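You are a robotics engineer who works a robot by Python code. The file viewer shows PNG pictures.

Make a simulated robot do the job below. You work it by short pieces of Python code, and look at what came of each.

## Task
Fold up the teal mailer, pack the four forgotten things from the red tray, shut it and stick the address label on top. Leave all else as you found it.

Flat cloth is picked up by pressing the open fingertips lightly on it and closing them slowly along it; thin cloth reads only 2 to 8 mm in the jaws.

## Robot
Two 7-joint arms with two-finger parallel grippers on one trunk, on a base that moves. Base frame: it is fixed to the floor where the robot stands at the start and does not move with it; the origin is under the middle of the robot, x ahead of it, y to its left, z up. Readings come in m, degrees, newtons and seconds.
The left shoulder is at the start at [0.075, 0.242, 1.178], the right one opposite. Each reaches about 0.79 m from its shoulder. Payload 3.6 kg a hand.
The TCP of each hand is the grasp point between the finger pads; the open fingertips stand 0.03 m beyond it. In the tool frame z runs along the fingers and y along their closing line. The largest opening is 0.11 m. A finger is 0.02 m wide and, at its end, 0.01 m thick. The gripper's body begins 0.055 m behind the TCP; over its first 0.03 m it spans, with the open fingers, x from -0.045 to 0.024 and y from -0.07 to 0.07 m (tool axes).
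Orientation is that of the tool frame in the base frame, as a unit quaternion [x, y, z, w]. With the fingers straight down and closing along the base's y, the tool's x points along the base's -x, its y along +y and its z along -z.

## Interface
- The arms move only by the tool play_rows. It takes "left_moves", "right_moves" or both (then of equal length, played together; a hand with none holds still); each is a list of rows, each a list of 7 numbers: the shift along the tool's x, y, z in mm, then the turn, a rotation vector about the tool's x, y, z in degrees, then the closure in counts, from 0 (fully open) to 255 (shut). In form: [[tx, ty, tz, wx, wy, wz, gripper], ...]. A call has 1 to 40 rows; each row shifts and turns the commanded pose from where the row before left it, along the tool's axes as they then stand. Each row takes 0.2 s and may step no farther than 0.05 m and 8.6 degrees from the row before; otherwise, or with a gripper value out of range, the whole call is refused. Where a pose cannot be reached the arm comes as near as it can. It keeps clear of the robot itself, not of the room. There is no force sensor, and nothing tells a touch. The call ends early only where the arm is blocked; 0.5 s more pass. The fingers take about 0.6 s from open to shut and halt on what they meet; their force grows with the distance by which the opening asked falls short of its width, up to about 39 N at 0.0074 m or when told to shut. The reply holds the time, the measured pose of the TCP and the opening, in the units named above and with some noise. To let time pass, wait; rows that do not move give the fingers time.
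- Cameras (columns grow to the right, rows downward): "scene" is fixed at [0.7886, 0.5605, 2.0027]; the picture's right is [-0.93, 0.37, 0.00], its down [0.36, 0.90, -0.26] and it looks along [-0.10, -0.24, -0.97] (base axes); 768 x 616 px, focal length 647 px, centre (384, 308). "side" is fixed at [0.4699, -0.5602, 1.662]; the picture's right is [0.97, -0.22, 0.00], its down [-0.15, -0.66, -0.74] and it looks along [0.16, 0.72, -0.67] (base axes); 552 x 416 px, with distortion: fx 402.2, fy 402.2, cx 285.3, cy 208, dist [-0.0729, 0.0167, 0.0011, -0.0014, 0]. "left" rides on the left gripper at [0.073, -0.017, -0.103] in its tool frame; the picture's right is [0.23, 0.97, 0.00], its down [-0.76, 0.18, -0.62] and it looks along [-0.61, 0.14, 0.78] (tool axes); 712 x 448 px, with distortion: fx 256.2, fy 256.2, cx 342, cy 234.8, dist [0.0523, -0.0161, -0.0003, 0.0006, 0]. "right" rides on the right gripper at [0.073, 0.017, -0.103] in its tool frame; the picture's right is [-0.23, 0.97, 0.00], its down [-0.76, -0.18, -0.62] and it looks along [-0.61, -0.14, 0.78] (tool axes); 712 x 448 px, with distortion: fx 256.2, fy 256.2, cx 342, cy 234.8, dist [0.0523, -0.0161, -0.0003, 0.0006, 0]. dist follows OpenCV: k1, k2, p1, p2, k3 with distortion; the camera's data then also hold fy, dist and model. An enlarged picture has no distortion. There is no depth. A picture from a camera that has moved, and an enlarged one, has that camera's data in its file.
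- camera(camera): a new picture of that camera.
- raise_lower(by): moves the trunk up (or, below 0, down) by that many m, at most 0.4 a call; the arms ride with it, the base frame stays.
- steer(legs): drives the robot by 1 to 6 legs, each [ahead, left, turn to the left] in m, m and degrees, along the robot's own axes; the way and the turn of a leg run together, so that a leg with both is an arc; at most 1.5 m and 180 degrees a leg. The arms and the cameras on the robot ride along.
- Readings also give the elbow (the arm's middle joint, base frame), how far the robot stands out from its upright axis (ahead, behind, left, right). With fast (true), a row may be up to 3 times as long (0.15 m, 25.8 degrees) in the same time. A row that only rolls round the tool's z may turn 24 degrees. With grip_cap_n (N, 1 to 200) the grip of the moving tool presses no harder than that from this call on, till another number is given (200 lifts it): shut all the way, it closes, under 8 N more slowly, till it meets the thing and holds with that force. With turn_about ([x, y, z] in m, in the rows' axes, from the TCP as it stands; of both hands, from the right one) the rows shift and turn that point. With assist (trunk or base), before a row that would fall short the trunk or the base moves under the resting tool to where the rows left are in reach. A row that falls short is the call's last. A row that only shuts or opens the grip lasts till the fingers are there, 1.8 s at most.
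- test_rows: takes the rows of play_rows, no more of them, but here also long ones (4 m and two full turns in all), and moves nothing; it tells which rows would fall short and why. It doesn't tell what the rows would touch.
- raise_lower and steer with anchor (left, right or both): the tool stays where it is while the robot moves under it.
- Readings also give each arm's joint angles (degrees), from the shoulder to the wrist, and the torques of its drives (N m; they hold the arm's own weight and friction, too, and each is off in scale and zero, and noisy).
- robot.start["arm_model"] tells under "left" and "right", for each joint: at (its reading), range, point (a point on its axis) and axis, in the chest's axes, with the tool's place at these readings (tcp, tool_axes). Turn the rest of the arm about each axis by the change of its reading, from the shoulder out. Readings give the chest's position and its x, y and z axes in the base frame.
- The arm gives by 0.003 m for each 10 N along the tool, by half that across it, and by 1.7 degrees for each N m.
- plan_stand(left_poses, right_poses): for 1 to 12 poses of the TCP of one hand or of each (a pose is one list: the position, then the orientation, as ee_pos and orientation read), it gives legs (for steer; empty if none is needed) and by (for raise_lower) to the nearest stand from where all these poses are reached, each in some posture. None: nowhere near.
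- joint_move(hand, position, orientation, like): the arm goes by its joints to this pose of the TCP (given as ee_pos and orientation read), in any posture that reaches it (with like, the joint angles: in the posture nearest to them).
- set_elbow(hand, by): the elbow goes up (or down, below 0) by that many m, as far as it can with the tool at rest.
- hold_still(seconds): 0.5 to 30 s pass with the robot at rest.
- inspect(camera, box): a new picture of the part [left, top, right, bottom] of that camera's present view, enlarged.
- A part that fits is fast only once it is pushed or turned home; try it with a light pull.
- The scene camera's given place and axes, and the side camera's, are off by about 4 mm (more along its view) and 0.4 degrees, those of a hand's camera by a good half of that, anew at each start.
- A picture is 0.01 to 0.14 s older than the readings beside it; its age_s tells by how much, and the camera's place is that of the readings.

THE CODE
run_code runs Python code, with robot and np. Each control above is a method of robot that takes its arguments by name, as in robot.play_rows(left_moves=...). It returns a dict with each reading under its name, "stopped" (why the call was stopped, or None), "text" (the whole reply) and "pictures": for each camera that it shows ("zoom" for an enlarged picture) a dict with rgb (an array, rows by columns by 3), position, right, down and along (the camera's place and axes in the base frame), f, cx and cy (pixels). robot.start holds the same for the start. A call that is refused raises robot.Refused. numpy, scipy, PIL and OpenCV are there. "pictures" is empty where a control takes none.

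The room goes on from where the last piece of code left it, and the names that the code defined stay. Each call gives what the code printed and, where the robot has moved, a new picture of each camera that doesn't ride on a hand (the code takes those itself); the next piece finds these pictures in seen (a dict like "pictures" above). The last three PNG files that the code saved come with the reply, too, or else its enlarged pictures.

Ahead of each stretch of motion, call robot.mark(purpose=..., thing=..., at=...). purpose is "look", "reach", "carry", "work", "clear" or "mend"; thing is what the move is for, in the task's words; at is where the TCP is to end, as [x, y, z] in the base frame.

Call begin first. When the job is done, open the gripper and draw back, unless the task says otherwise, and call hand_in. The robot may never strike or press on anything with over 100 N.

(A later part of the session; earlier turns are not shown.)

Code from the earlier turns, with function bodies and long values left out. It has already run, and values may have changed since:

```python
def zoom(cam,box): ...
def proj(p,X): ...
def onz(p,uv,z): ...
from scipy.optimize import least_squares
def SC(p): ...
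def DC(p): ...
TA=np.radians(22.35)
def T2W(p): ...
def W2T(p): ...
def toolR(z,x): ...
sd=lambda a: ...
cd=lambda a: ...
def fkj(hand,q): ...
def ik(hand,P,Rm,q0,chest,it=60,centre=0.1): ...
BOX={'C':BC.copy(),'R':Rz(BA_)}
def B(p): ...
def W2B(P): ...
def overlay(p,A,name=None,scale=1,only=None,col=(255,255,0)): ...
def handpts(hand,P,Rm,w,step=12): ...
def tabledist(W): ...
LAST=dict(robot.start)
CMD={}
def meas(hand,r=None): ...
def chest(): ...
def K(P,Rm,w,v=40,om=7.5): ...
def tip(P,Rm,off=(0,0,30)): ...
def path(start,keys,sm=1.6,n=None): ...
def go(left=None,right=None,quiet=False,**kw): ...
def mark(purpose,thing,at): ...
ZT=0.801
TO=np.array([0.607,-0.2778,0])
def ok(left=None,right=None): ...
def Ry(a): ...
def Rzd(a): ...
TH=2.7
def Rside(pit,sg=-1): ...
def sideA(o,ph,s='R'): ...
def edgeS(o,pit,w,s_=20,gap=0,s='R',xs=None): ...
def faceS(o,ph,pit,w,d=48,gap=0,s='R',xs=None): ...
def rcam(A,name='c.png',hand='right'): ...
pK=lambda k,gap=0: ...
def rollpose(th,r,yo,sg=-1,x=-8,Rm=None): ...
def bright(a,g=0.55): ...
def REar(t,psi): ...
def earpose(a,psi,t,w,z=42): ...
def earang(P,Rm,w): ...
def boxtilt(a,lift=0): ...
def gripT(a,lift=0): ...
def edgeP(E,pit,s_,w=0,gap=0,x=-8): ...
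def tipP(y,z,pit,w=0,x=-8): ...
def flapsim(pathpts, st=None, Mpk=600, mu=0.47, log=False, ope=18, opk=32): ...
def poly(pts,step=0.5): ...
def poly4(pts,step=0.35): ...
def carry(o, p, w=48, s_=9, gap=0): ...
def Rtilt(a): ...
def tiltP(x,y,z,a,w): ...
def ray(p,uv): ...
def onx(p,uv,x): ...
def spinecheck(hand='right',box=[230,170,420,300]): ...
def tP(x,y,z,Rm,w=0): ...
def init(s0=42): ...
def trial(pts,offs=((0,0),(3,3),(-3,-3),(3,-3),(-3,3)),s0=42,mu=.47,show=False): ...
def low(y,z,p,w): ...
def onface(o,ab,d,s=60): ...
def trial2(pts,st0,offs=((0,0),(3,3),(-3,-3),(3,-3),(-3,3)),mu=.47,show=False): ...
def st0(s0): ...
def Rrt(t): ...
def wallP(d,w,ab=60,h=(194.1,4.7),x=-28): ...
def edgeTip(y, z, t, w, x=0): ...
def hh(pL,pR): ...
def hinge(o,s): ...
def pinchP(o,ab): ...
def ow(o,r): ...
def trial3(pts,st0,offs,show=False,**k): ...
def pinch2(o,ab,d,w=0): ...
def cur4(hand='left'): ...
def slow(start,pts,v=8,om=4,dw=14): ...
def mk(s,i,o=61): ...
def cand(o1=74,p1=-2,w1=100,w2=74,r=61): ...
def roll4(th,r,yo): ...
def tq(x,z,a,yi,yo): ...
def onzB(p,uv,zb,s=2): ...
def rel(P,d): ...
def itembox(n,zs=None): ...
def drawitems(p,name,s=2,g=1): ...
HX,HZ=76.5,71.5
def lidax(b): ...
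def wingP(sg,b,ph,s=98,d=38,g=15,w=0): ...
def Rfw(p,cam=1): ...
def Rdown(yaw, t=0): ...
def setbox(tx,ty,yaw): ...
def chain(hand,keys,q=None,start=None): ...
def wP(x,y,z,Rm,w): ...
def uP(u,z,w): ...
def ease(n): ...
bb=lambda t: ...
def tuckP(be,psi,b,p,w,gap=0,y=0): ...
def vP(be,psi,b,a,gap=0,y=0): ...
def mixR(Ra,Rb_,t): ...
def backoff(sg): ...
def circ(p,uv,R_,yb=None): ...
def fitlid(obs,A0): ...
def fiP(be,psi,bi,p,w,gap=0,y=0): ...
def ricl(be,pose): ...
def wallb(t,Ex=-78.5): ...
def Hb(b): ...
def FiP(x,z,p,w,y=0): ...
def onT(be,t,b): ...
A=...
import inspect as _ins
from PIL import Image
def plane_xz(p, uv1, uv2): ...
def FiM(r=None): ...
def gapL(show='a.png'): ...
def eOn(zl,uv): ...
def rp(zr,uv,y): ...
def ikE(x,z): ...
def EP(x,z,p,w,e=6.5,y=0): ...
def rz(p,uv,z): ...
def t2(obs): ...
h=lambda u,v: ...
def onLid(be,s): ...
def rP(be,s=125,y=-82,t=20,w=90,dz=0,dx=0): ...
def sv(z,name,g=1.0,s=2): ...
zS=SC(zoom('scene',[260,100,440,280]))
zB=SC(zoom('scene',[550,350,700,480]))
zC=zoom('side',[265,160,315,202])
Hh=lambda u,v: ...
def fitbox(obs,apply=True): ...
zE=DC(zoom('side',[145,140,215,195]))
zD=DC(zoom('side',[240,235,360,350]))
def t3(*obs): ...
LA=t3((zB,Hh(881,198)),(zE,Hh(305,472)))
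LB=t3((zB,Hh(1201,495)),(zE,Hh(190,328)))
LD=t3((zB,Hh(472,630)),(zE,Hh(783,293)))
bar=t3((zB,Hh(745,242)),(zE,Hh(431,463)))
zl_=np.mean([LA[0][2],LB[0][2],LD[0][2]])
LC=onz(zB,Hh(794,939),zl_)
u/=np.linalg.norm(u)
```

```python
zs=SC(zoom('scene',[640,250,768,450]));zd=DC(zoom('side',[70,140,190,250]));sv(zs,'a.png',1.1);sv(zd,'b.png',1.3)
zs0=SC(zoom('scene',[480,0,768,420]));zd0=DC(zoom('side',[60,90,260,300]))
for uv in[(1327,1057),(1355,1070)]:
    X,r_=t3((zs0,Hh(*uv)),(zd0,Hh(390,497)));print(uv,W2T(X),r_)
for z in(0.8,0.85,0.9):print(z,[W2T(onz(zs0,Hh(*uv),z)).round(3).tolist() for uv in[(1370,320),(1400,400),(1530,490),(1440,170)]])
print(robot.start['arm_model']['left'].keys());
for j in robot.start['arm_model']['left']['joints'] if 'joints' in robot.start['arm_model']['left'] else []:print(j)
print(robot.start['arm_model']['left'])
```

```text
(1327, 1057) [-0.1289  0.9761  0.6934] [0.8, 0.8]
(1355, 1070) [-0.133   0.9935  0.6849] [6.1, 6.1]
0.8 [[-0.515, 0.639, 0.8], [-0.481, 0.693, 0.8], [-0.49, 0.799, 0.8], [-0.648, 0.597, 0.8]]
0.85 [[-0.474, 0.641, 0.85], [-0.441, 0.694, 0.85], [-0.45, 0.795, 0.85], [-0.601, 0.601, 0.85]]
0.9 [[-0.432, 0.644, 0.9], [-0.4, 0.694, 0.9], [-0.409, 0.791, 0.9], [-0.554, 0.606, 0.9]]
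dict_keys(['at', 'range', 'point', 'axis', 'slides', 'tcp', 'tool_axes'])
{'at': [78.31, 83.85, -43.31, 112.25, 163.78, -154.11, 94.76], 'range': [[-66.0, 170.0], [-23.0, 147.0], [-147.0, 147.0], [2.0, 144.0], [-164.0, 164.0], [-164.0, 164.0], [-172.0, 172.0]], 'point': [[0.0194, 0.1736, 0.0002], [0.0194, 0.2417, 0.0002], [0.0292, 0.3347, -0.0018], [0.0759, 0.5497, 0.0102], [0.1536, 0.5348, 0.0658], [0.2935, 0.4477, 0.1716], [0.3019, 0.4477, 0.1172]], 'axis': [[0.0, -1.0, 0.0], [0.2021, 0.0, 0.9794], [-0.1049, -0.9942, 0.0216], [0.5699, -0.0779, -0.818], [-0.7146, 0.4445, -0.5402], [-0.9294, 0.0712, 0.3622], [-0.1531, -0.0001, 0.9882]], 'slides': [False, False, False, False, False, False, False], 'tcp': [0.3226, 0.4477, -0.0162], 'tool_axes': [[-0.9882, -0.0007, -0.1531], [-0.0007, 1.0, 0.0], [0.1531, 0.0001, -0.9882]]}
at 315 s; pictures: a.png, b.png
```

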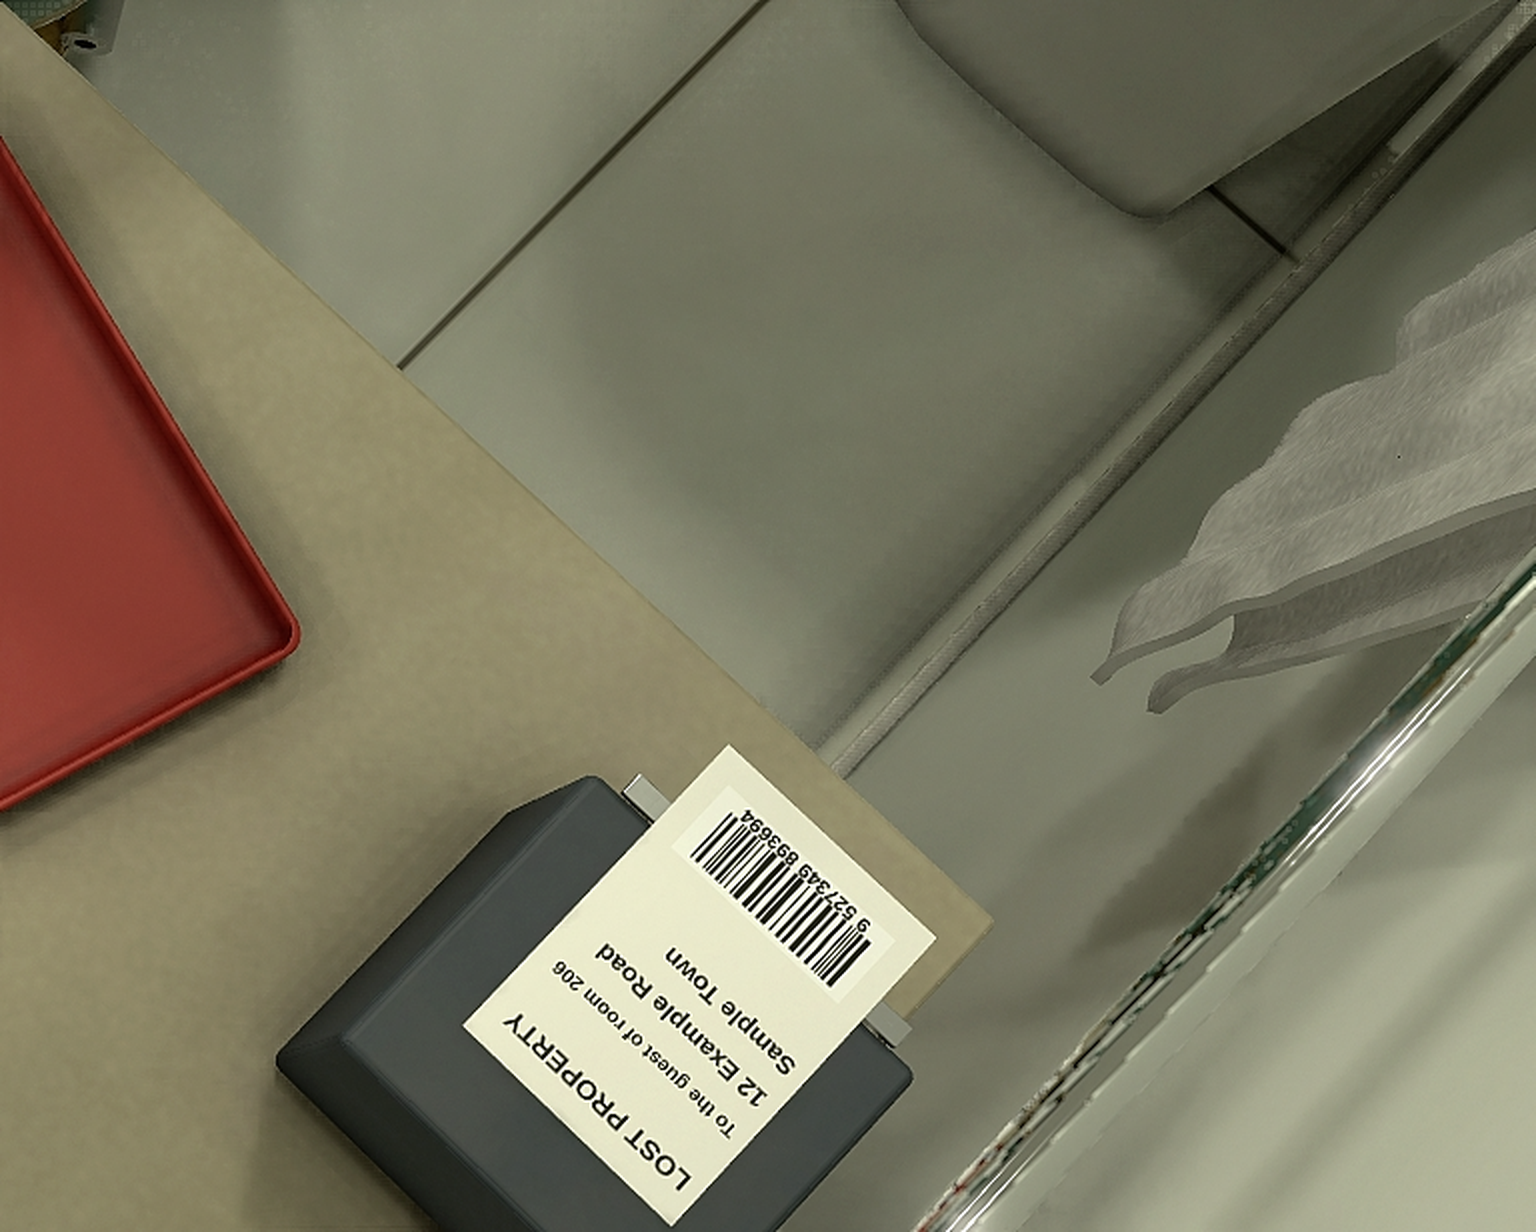

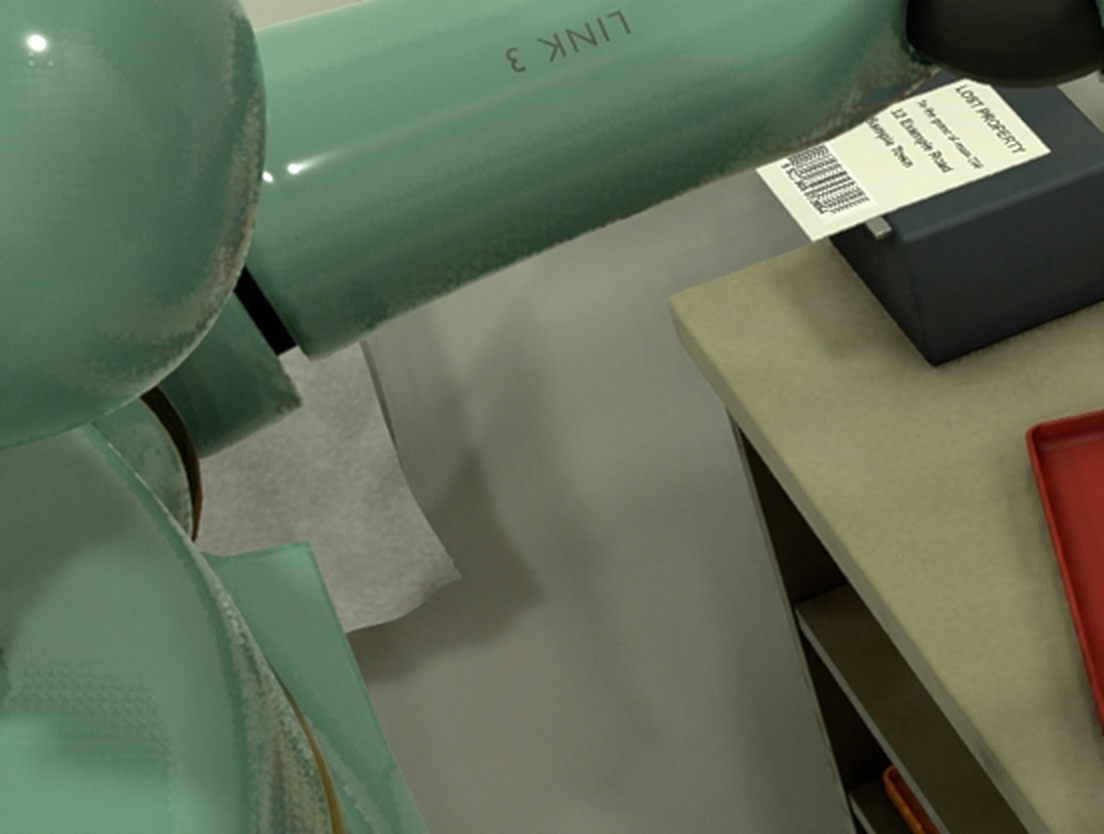

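```python
LYAW=22.35;LZ=0.8722
uL=np.array([cd(LYAW),sd(LYAW),0]);vL=np.array([-sd(LYAW),cd(LYAW),0])
LE=LA[0]+vL*0.038;LE[2]=LZ     # middle of the label's near edge
def Rh(yaw,p=0):   # hand pointing along world yaw, pitched down by p, camera on the left, jaws closing vertically
    f=np.array([cd(yaw),sd(yaw),0]);return toolR(f*cd(p)-np.array([0,0,sd(p)]),[-sd(yaw),cd(yaw),0])
def lgrip(de,inn=16,side=0,w=30):
    Rm=Rh(LYAW+de);return tip(LE+uL*inn/1000+vL*side/1000,Rm),Rm,w
byaw=np.degrees(np.arctan2(BOX['R'][1,0],BOX['R'][0,0]))
for de in(0,15,30,45):
    g=lgrip(de);pre=(g[0]-g[1][:,2]*0.06,g[1],30)
    up=(B([-70,10,175]),Rfw(75),100)
    mid=((up[0]+pre[0])/2+np.array([0,0,.04]),Rh(LYAW+de,35),60)
    Rp=Rh(byaw+de,8);pl_=(tip(B([-57.5+16,-18,88]),Rp),Rp,0)
    m2=((pl_[0]+g[0])/2+np.array([0,0,.08]),Rh(LYAW+de,0),0)
    print(de)
    for o in chain('left',[up,mid,pre,g,m2,(pl_[0]+[0,0,.04],Rp,0),pl_]):print('  ',o)
```

```text
0
   ([111, 15, -107, 103, 109, -87, 23], [0.0, 0.0, 32.0])
   ([81, 90, -105, 144, 20, -64, 18], [35.9, 2.3, 0.0])
   ([39, 90, -114, 82, -57, -100, 129], [25.8, 2.1, 0.0])
   ([34, 88, -99, 78, -64, -86, 124], [0.0, 0.0, 38.8])
   ([31, 77, -75, 138, -31, -88, 48], [0.0, 0.0, 6.2])
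   ([35, 11, -72, 110, -20, -96, 10], [0.0, 0.0, 5.9])
   ([33, 11, -74, 104, -25, -91, 15], [0.0, 0.0, 33.8])
15
   ([111, 15, -107, 103, 109, -87, 23], [0.0, 0.0, 32.0])
   ([89, 71, -113, 144, 41, -106, 50], [40.2, 2.1, 0.0])
   ([36, 92, -107, 97, -40, -100, 112], [38.4, 1.4, 0.0])
   ([32, 89, -95, 91, -45, -86, 107], [0.0, 0.0, 44.2])
   ([29, 64, -71, 138, -16, -112, 45], [0.0, 0.0, 6.1])
   ([31, -1, -68, 100, -25, -108, 16], [0.0, 0.0, 6.7])
   ([29, -1, -69, 94, -29, -104, 21], [0.0, 0.0, 21.8])
30
   ([111, 15, -107, 103, 109, -87, 23], [0.0, 0.0, 32.0])
   ([100, 55, -122, 144, 76, -139, 91], [17.6, 1.9, 0.0])
   ([38, 89, -105, 108, -19, -108, 101], [20.7, 1.9, 0.0])
   ([35, 87, -94, 99, -23, -93, 95], [0.0, 0.0, 38.7])
   ([26, 50, -63, 134, -6, -132, 45], [0.0, 0.0, 10.2])
   ([29, -14, -62, 85, -32, -117, 23], [0.0, 0.0, 9.0])
   ([28, -13, -62, 79, -34, -114, 29], [0.0, 0.0, 9.4])
45
   ([111, 15, -107, 103, 109, -87, 23], [0.0, 0.0, 32.0])
   ([117, 37, -136, 141, 98, -136, 117], [0.0, 0.0, 3.4])
   ([47, 83, -107, 112, 6, -123, 99], [0.0, 0.0, 1.7])
   ([43, 83, -96, 102, -1, -106, 90], [0.0, 0.0, 34.6])
   ([22, 34, -53, 126, -6, -143, 42], [0.0, 0.0, 16.6])
   ([39, -22, -64, 67, -8, -145, 51], [0.0, 0.0, 1.5])
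   ([37, -23, -63, 60, -14, -138, 53], [0.0, 0.0, 0.3])
at 315 s; pictures: none, as the robot has not moved
```

```python
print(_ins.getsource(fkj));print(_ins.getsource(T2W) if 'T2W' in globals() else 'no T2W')
HX2=76.5
P,Rm=meas('right');q=W2B(P+Rm@np.array([10,0,30])/1000);ends=[W2B(P+Rm@np.array([10,s*55,30])/1000).round(1) for s in(1,-1)];print(ends)
fr=min(ends,key=lambda a:a[0]);print('s',np.hypot(HX2-fr[0],fr[2]-HZ),'beta',np.degrees(np.arctan2(fr[2]-HZ-TH,HX2-fr[0])))
Fi,Ri,pm=FiM();print(Fi.round(1),Ri.round(1),pm)
```

```text
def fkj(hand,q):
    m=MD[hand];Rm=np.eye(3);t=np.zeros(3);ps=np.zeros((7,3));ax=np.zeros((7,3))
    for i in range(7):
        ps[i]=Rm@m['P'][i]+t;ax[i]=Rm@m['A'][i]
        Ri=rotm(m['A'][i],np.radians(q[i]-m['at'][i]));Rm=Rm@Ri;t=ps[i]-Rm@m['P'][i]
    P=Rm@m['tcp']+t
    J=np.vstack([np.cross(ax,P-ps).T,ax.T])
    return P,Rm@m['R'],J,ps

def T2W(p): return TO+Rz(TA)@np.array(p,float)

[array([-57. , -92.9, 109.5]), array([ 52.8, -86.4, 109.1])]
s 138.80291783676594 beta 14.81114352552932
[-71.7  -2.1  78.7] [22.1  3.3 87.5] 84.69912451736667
at 315 s; pictures: none, as the robot has not moved
```

```python
print(TO,np.degrees(TA))
def Tw(tx,ty,z): 
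    p=T2W([tx,ty,0]);p[2]=z;return p
def rP2(be,s=136,y=-84,t=20,w=90,dz=0,ry=0):
    Rm=BOX['R']@Ry(ry)@BOX['R'].T@Rrt(t);q=onLid(be,s)
    sg=1 if (BOX['R'].T@Rm)[0,1]<0 else -1
    return B([q[0],y-10*cd(t),q[1]+dz])-Rm@np.array([10,sg*(w/2+10),30])/1000,Rm,w
print(W2B(rP2(14.8,139)[0]).round(1),W2B(CMD['right'][0]).round(1))
DE=15
G=lgrip(DE,inn=16,side=-5,w=36);G=(G[0]+[0,0,.0005],G[1],36)
PRE=(G[0]-G[1][:,2]*0.035-vL*0.012+[0,0,.001],Rh(LYAW+DE+2),36)
P0,R0,_=CMD['left']
WPa=(rel(P0,[-4,0,14]),R0,106);WPb=(rel(P0,[-10,8,48]),mixR(R0,Rh(LYAW,70),.4),106);WP1=(Tw(0.15,0.36,0.985),Rh(LYAW+4,66),90)
WP2=(Tw(0.185,0.57,0.965),Rh(LYAW+20,38),60);WP3=(Tw(0.10,0.75,0.92),Rh(LYAW+26,12),40);WP4=(Tw(0.012,0.835,0.882),Rh(LYAW+22,2),36)
pl=path(CMD['left'],[K(*WPa,8),K(*WPb,25),K(*WP1,36)],sm=1.5)
pl2=path(pl[-1],[K(*WP2,45,7.5),K(*WP3,45,7.5),K(*WP4,35,6),K(*PRE,20,4)],sm=2)
q=np.array(LAST['left_joint angles']);cp,ca=chest()
for p_ in pl+pl2+[G]:
    q,ep,er,mg=ik('left',p_[0],p_[1],q,(cp,ca),it=18);_,_,_,js=fkj('left',q);js=cp+js@ca.T
    hp=np.array([W2T(x) for x in handpts('left',*p_,step=40)])
    print(W2T(p_[0]).round(3),q.round(),round(ep,1),'elbow',W2T(js[3]).round(2),'wrist',W2T(js[5]).round(2),'tab',round(tabledist(handpts('left',*p_))),'maxty',hp[:,1].max().round(3))
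print(ok(left=pl+pl2+[G]))
```

```text
[ 0.607  -0.2778  0.    ] 22.35
[ -2.2 -94.3 141.2] [  0.  -90.7 140.1]
[0.154 0.27  0.919] [ 104.    7. -111.   80.  117.  -82.    7.] 0.0 elbow [0.03 0.53 1.2 ] wrist [0.14 0.27 1.11] tab 83 maxty 0.37
[0.152 0.27  0.925] [ 102.    8. -107.   81.  116.  -86.    9.] 0.0 elbow [0.03 0.53 1.19] wrist [0.13 0.27 1.11] tab 88 maxty 0.37
[0.15  0.272 0.936] [ 102.   10. -104.   83.  114.  -89.   12.] 0.0 elbow [0.03 0.54 1.19] wrist [0.13 0.27 1.12] tab 98 maxty 0.372
[0.147 0.277 0.953] [ 103.   12. -102.   88.  112.  -92.   17.] 0.0 elbow [0.03 0.55 1.19] wrist [0.12 0.28 1.14] tab 112 maxty 0.377
[0.146 0.295 0.968] [ 104.   16. -101.   95.  108.  -93.   22.] 0.0 elbow [0.03 0.57 1.2 ] wrist [0.1  0.3  1.15] tab 123 maxty 0.393
[0.148 0.324 0.976] [ 105.   21. -101.  102.  103.  -95.   27.] 0.0 elbow [0.03 0.6  1.2 ] wrist [0.09 0.32 1.16] tab 128 maxty 0.422
[0.149 0.35  0.983] [ 105.   26. -101.  107.   99.  -96.   31.] 0.0 elbow [0.02 0.63 1.2 ] wrist [0.08 0.35 1.16] tab 132 maxty 0.446
[0.15  0.36  0.985] [ 104.   28. -100.  109.   98.  -98.   32.] 0.0 elbow [0.02 0.64 1.2 ] wrist [0.07 0.35 1.16] tab 134 maxty 0.456
[0.152 0.372 0.984] [ 103.   30. -100.  111.   96.  -99.   33.] 0.0 elbow [0.01 0.65 1.2 ] wrist [0.07 0.36 1.16] tab 132 maxty 0.466
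[0.157 0.402 0.981] [ 102.   34. -100.  115.   91. -101.   36.] 0.0 elbow [0.01 0.67 1.19] wrist [0.06 0.39 1.15] tab 128 maxty 0.493
[0.164 0.444 0.977] [ 100.   41. -101.  119.   83. -102.   38.] 0.0 elbow [-0.01  0.7   1.18] wrist [0.06 0.42 1.13] tab 123 maxty 0.531
[0.171 0.487 0.973] [  97.   47. -101.  122.   74. -103.   40.] 0.0 elbow [-0.03  0.73  1.17] wrist [0.05 0.46 1.12] tab 119 maxty 0.568
[0.178 0.53  0.969] [  94.   53. -100.  123.   65. -102.   40.] 0.0 elbow [-0.05  0.75  1.16] wrist [0.05 0.49 1.1 ] tab 116 maxty 0.605
[0.177 0.571 0.963] [  89.   59. -100.  125.   54. -101.   40.] 0.0 elbow [-0.08  0.78  1.14] wrist [0.04 0.52 1.08] tab 112 maxty 0.64
[0.166 0.611 0.955] [ 84.  66. -99. 127.  42. -99.  42.] 0.0 elbow [-0.11  0.8   1.14] wrist [0.02 0.55 1.06] tab 106 maxty 0.675
[0.148 0.649 0.945] [  78.   73. -100.  129.   29.  -96.   44.] 0.0 elbow [-0.15  0.82  1.13] wrist [-0.01  0.58  1.03] tab 99 maxty 0.709
[0.129 0.688 0.936] [  72.   78. -100.  129.   16.  -93.   48.] 0.0 elbow [-0.18  0.83  1.13] wrist [-0.03  0.62  1.  ] tab 93 maxty 0.744
[0.111 0.725 0.926] [  65.   83. -100.  127.    4.  -90.   55.] 0.0 elbow [-0.2   0.84  1.14] wrist [-0.05  0.65  0.98] tab 78 maxty 0.778
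[0.091 0.756 0.916] [  59.   86. -100.  124.   -6.  -90.   62.] 0.0 elbow [-0.22  0.84  1.14] wrist [-0.08  0.68  0.95] tab 63 maxty 0.808
[0.068 0.781 0.906] [  53.   88. -100.  121.  -15.  -90.   71.] 0.0 elbow [-0.24  0.84  1.15] wrist [-0.1   0.7   0.93] tab 50 maxty 0.833
[0.045 0.803 0.896] [  47.   90. -101.  118.  -22.  -92.   79.] 0.0 elbow [-0.24  0.85  1.15] wrist [-0.13  0.73  0.92] tab 37 maxty 0.858
[0.024 0.825 0.887] [  41.   91. -101.  114.  -27.  -95.   88.] 0.0 elbow [-0.25  0.85  1.15] wrist [-0.15  0.75  0.9 ] tab 33 maxty 0.882
[0.01  0.846 0.881] [  37.   91. -100.  109.  -31.  -96.   95.] 0.0 elbow [-0.25  0.85  1.15] wrist [-0.17  0.78  0.89] tab 38 maxty 0.906
[0.004 0.864 0.877] [ 33.  91. -99. 104. -35. -96. 100.] 0.0 elbow [-0.25  0.85  1.16] wrist [-0.18  0.8   0.88] tab 42 maxty 0.928
[0.    0.877 0.875] [ 30.  91. -97. 101. -37. -96. 104.] 0.0 elbow [-0.25  0.85  1.15] wrist [-0.18  0.82  0.88] tab 40 maxty 0.944
[-0.001  0.882  0.874] [ 28.  91. -95.  99. -38. -96. 106.] 0.0 elbow [-0.25  0.85  1.15] wrist [-0.18  0.83  0.87] tab 39 maxty 0.95
[0.033 0.903 0.873] [ 29.  89. -91.  92. -44. -87. 106.] 0.0 elbow [-0.25  0.85  1.15] wrist [-0.15  0.85  0.87] tab 16 maxty 0.975
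left 27 rows: every row is in reach | own (array([ 29.,  89., -91.,  92., -44., -87., 106.]), array([ 0. ,  0. , 14.9, 13.2]))
True
at 315 s; pictures: scene, side
```

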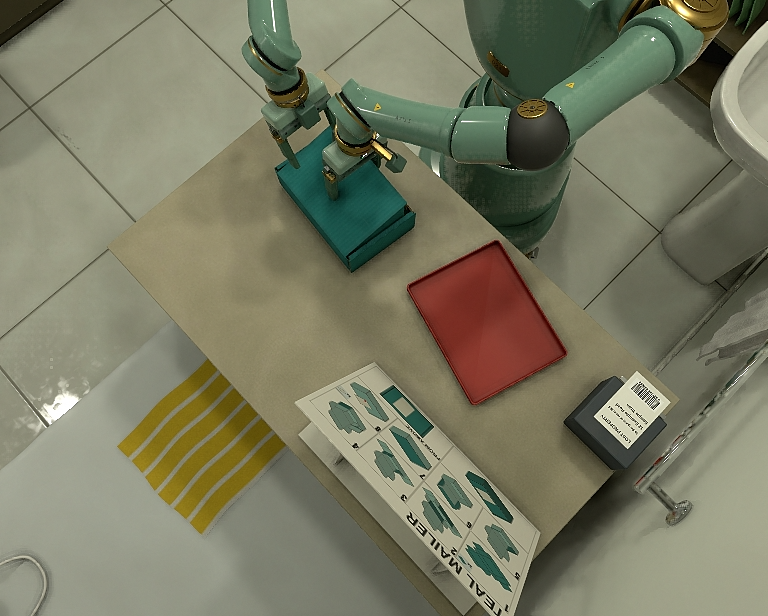

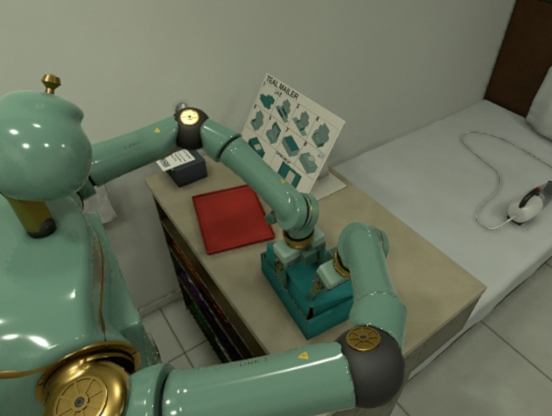

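```python
Pr,Rr,wr=CMD['right']
off=np.array([10,55*(1 if (BOX['R'].T@Rr)[0,1]<0 else -1),30])/1000;c0=Pr+Rr@off;print(W2B(c0).round(1))
def rPress(a,dz=-39.5):
    Rm=BOX['R']@Ry(-3*a)@BOX['R'].T@Rr;return rel(c0,[-3.5*(1-(1-a)**2),0,dz*a])-Rm@off,Rm,wr
pr=[CMD['right']]*2+[rPress(a) for a in ease(9)]
print(W2B(pr[-1][0]+pr[-1][1]@off).round(1),[hh(a,b) for a,b in zip(pl,pr)])
if ok(left=pl,right=pr):
    mark('work','lid of the mailer',pr[-1][0]);r=go(left=pl,right=pr)
    A.update(lid=90.5,tuck=90)
    zD=DC(zoom('side',[240,235,360,350]));sv(zD,'a.png',1.4)
    zS=SC(zoom('scene',[260,100,440,280]));sv(zS,'b.png',1.3)
    pR=robot.camera(camera='right')['pictures']['right'];sv(pR,'c.png',1.2)
```

```text
[-54.9 -92.9 108.5]
[-58.4 -92.9  69. ] [26, 26, 28, 34, 57, 89, 115, 126]
left 8 rows: every row is in reach | own (array([ 104.,   28., -100.,  109.,   98.,  -98.,   32.]), array([ 0. ,  0. , 30.1,  7.2]))
right 11 rows: every row is in reach | own (array([ 83.,  30., -84.,  87., 110., -83., -13.]), array([ 0. ,  0. , 36. ,  5.6]))
t 318.0 rows 11
left B [-38.9  89.  182.7] err mm [ 0.4 -0.7  0.7] deg [ 0.3  0.2 -0.1] w 90.7 q [124, 20, -123, 109, 100, -73, 29]
right B [ -6.5 -91.8 102.3] err mm [-1.3 -1.2 -1.2] deg [-0.1  0.2  0. ] w 89.9 q [105, 27, -116, 88, 123, -58, -24]
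at 318 s; pictures: scene, side, a.png, b.png, c.png
```

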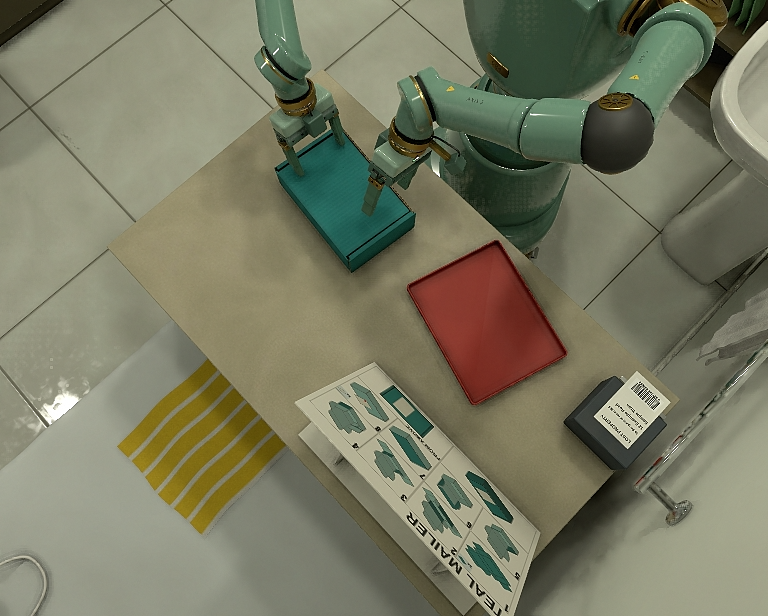

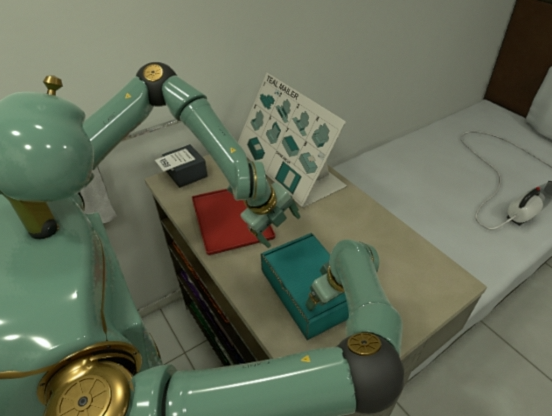

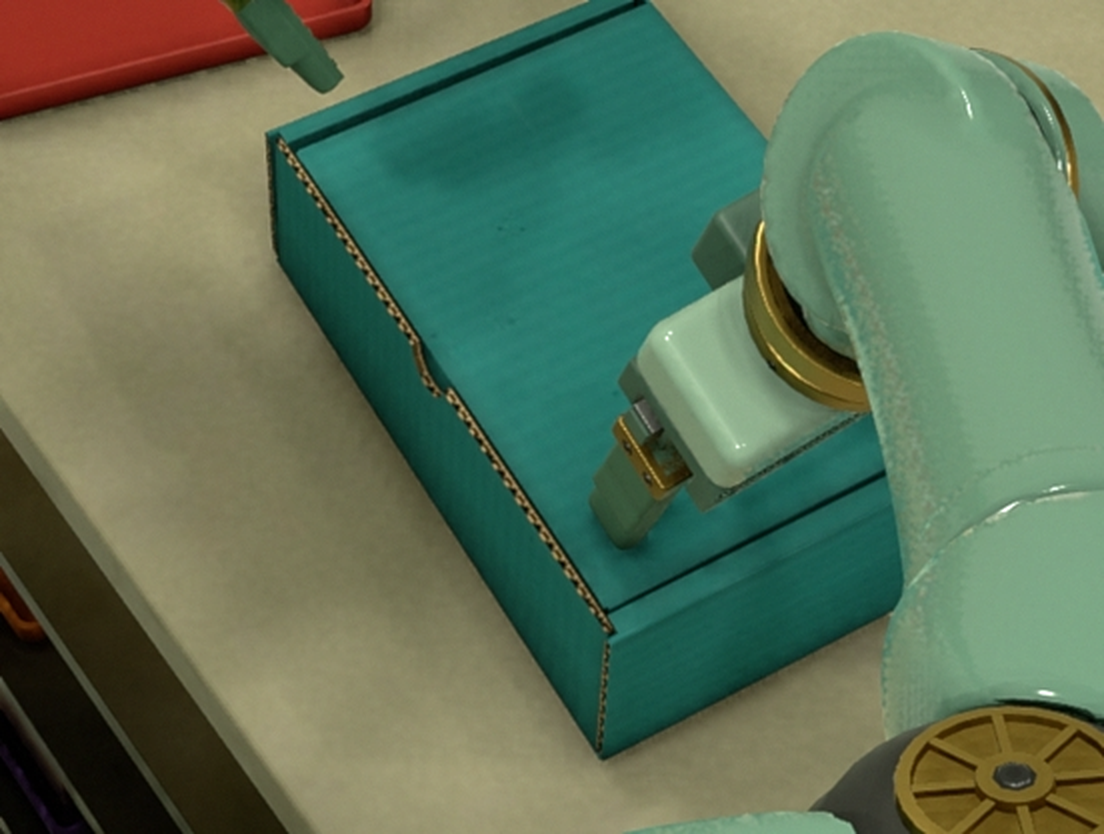

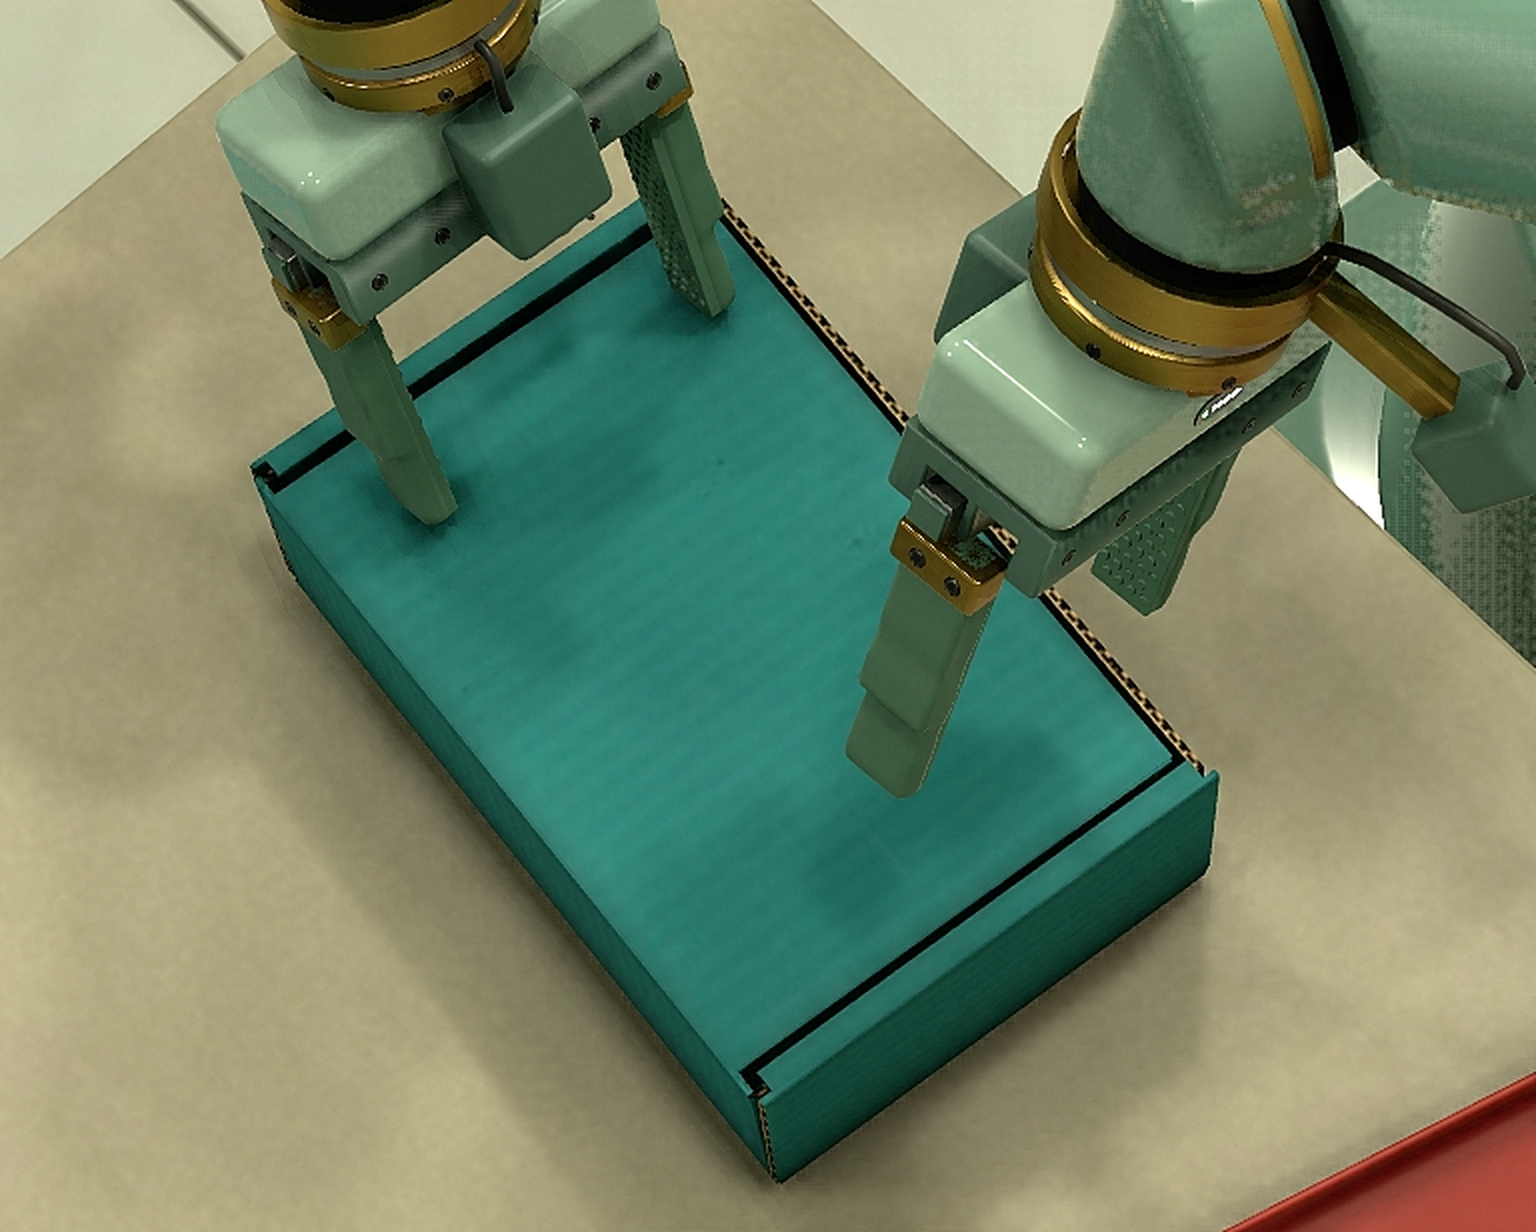

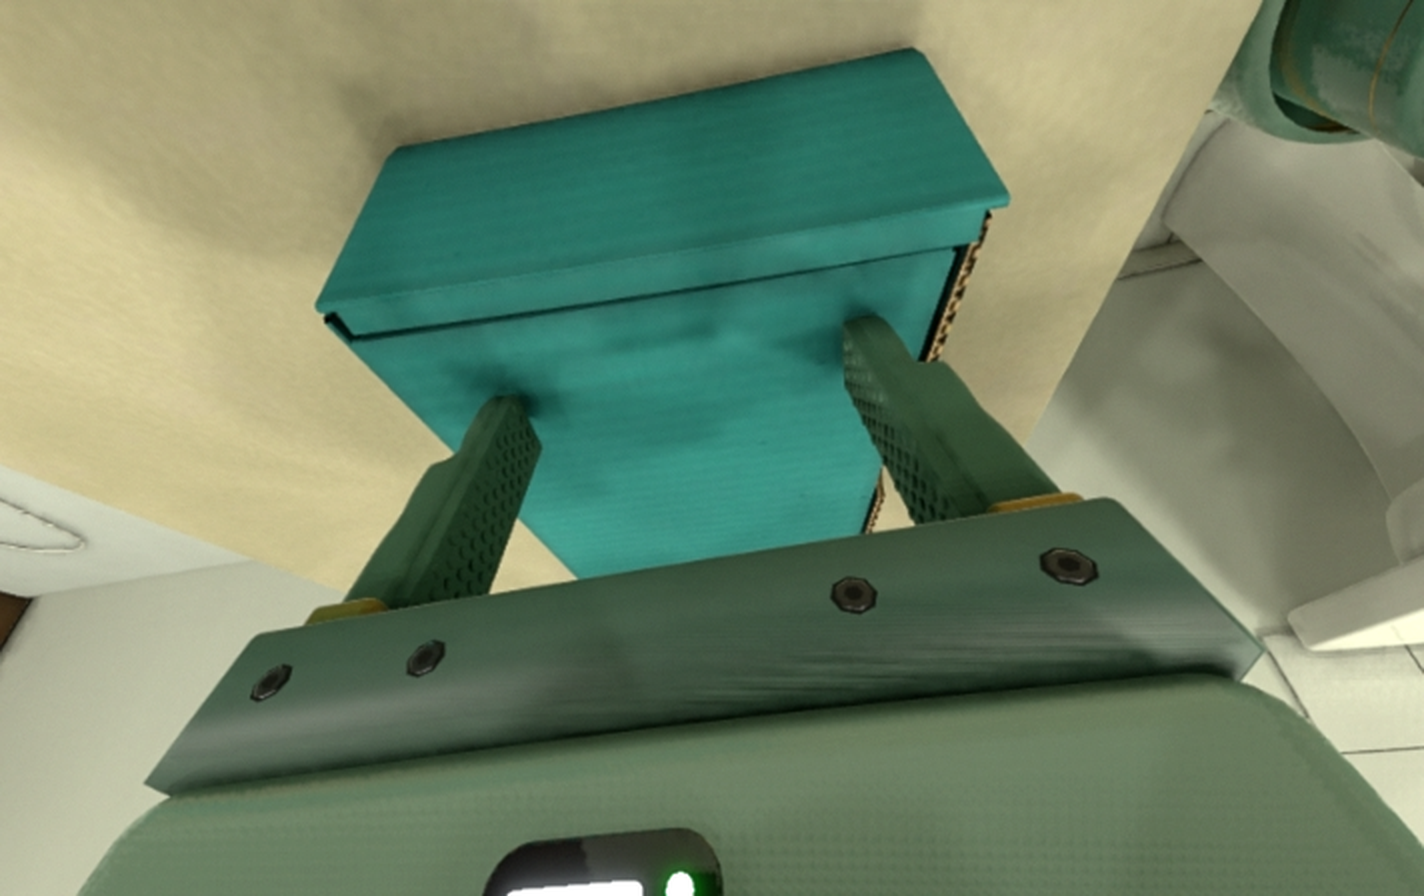

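```python
zC=zoom('scene',[375,378,440,440]);sv(zC,'a.png',1.1)
zC2=zoom('side',[268,158,312,200]);sv(zC2,'b.png',1.1)
zC3=zoom('scene',[290,355,560,616]);im=Image.fromarray(zC3['rgb']).rotate(133,expand=True,resample=Image.BICUBIC);im.resize((int(im.width*1.5),int(im.height*1.5)),Image.LANCZOS).save('c.png')
```

```text
at 318 s; pictures: a.png, b.png, c.png
```

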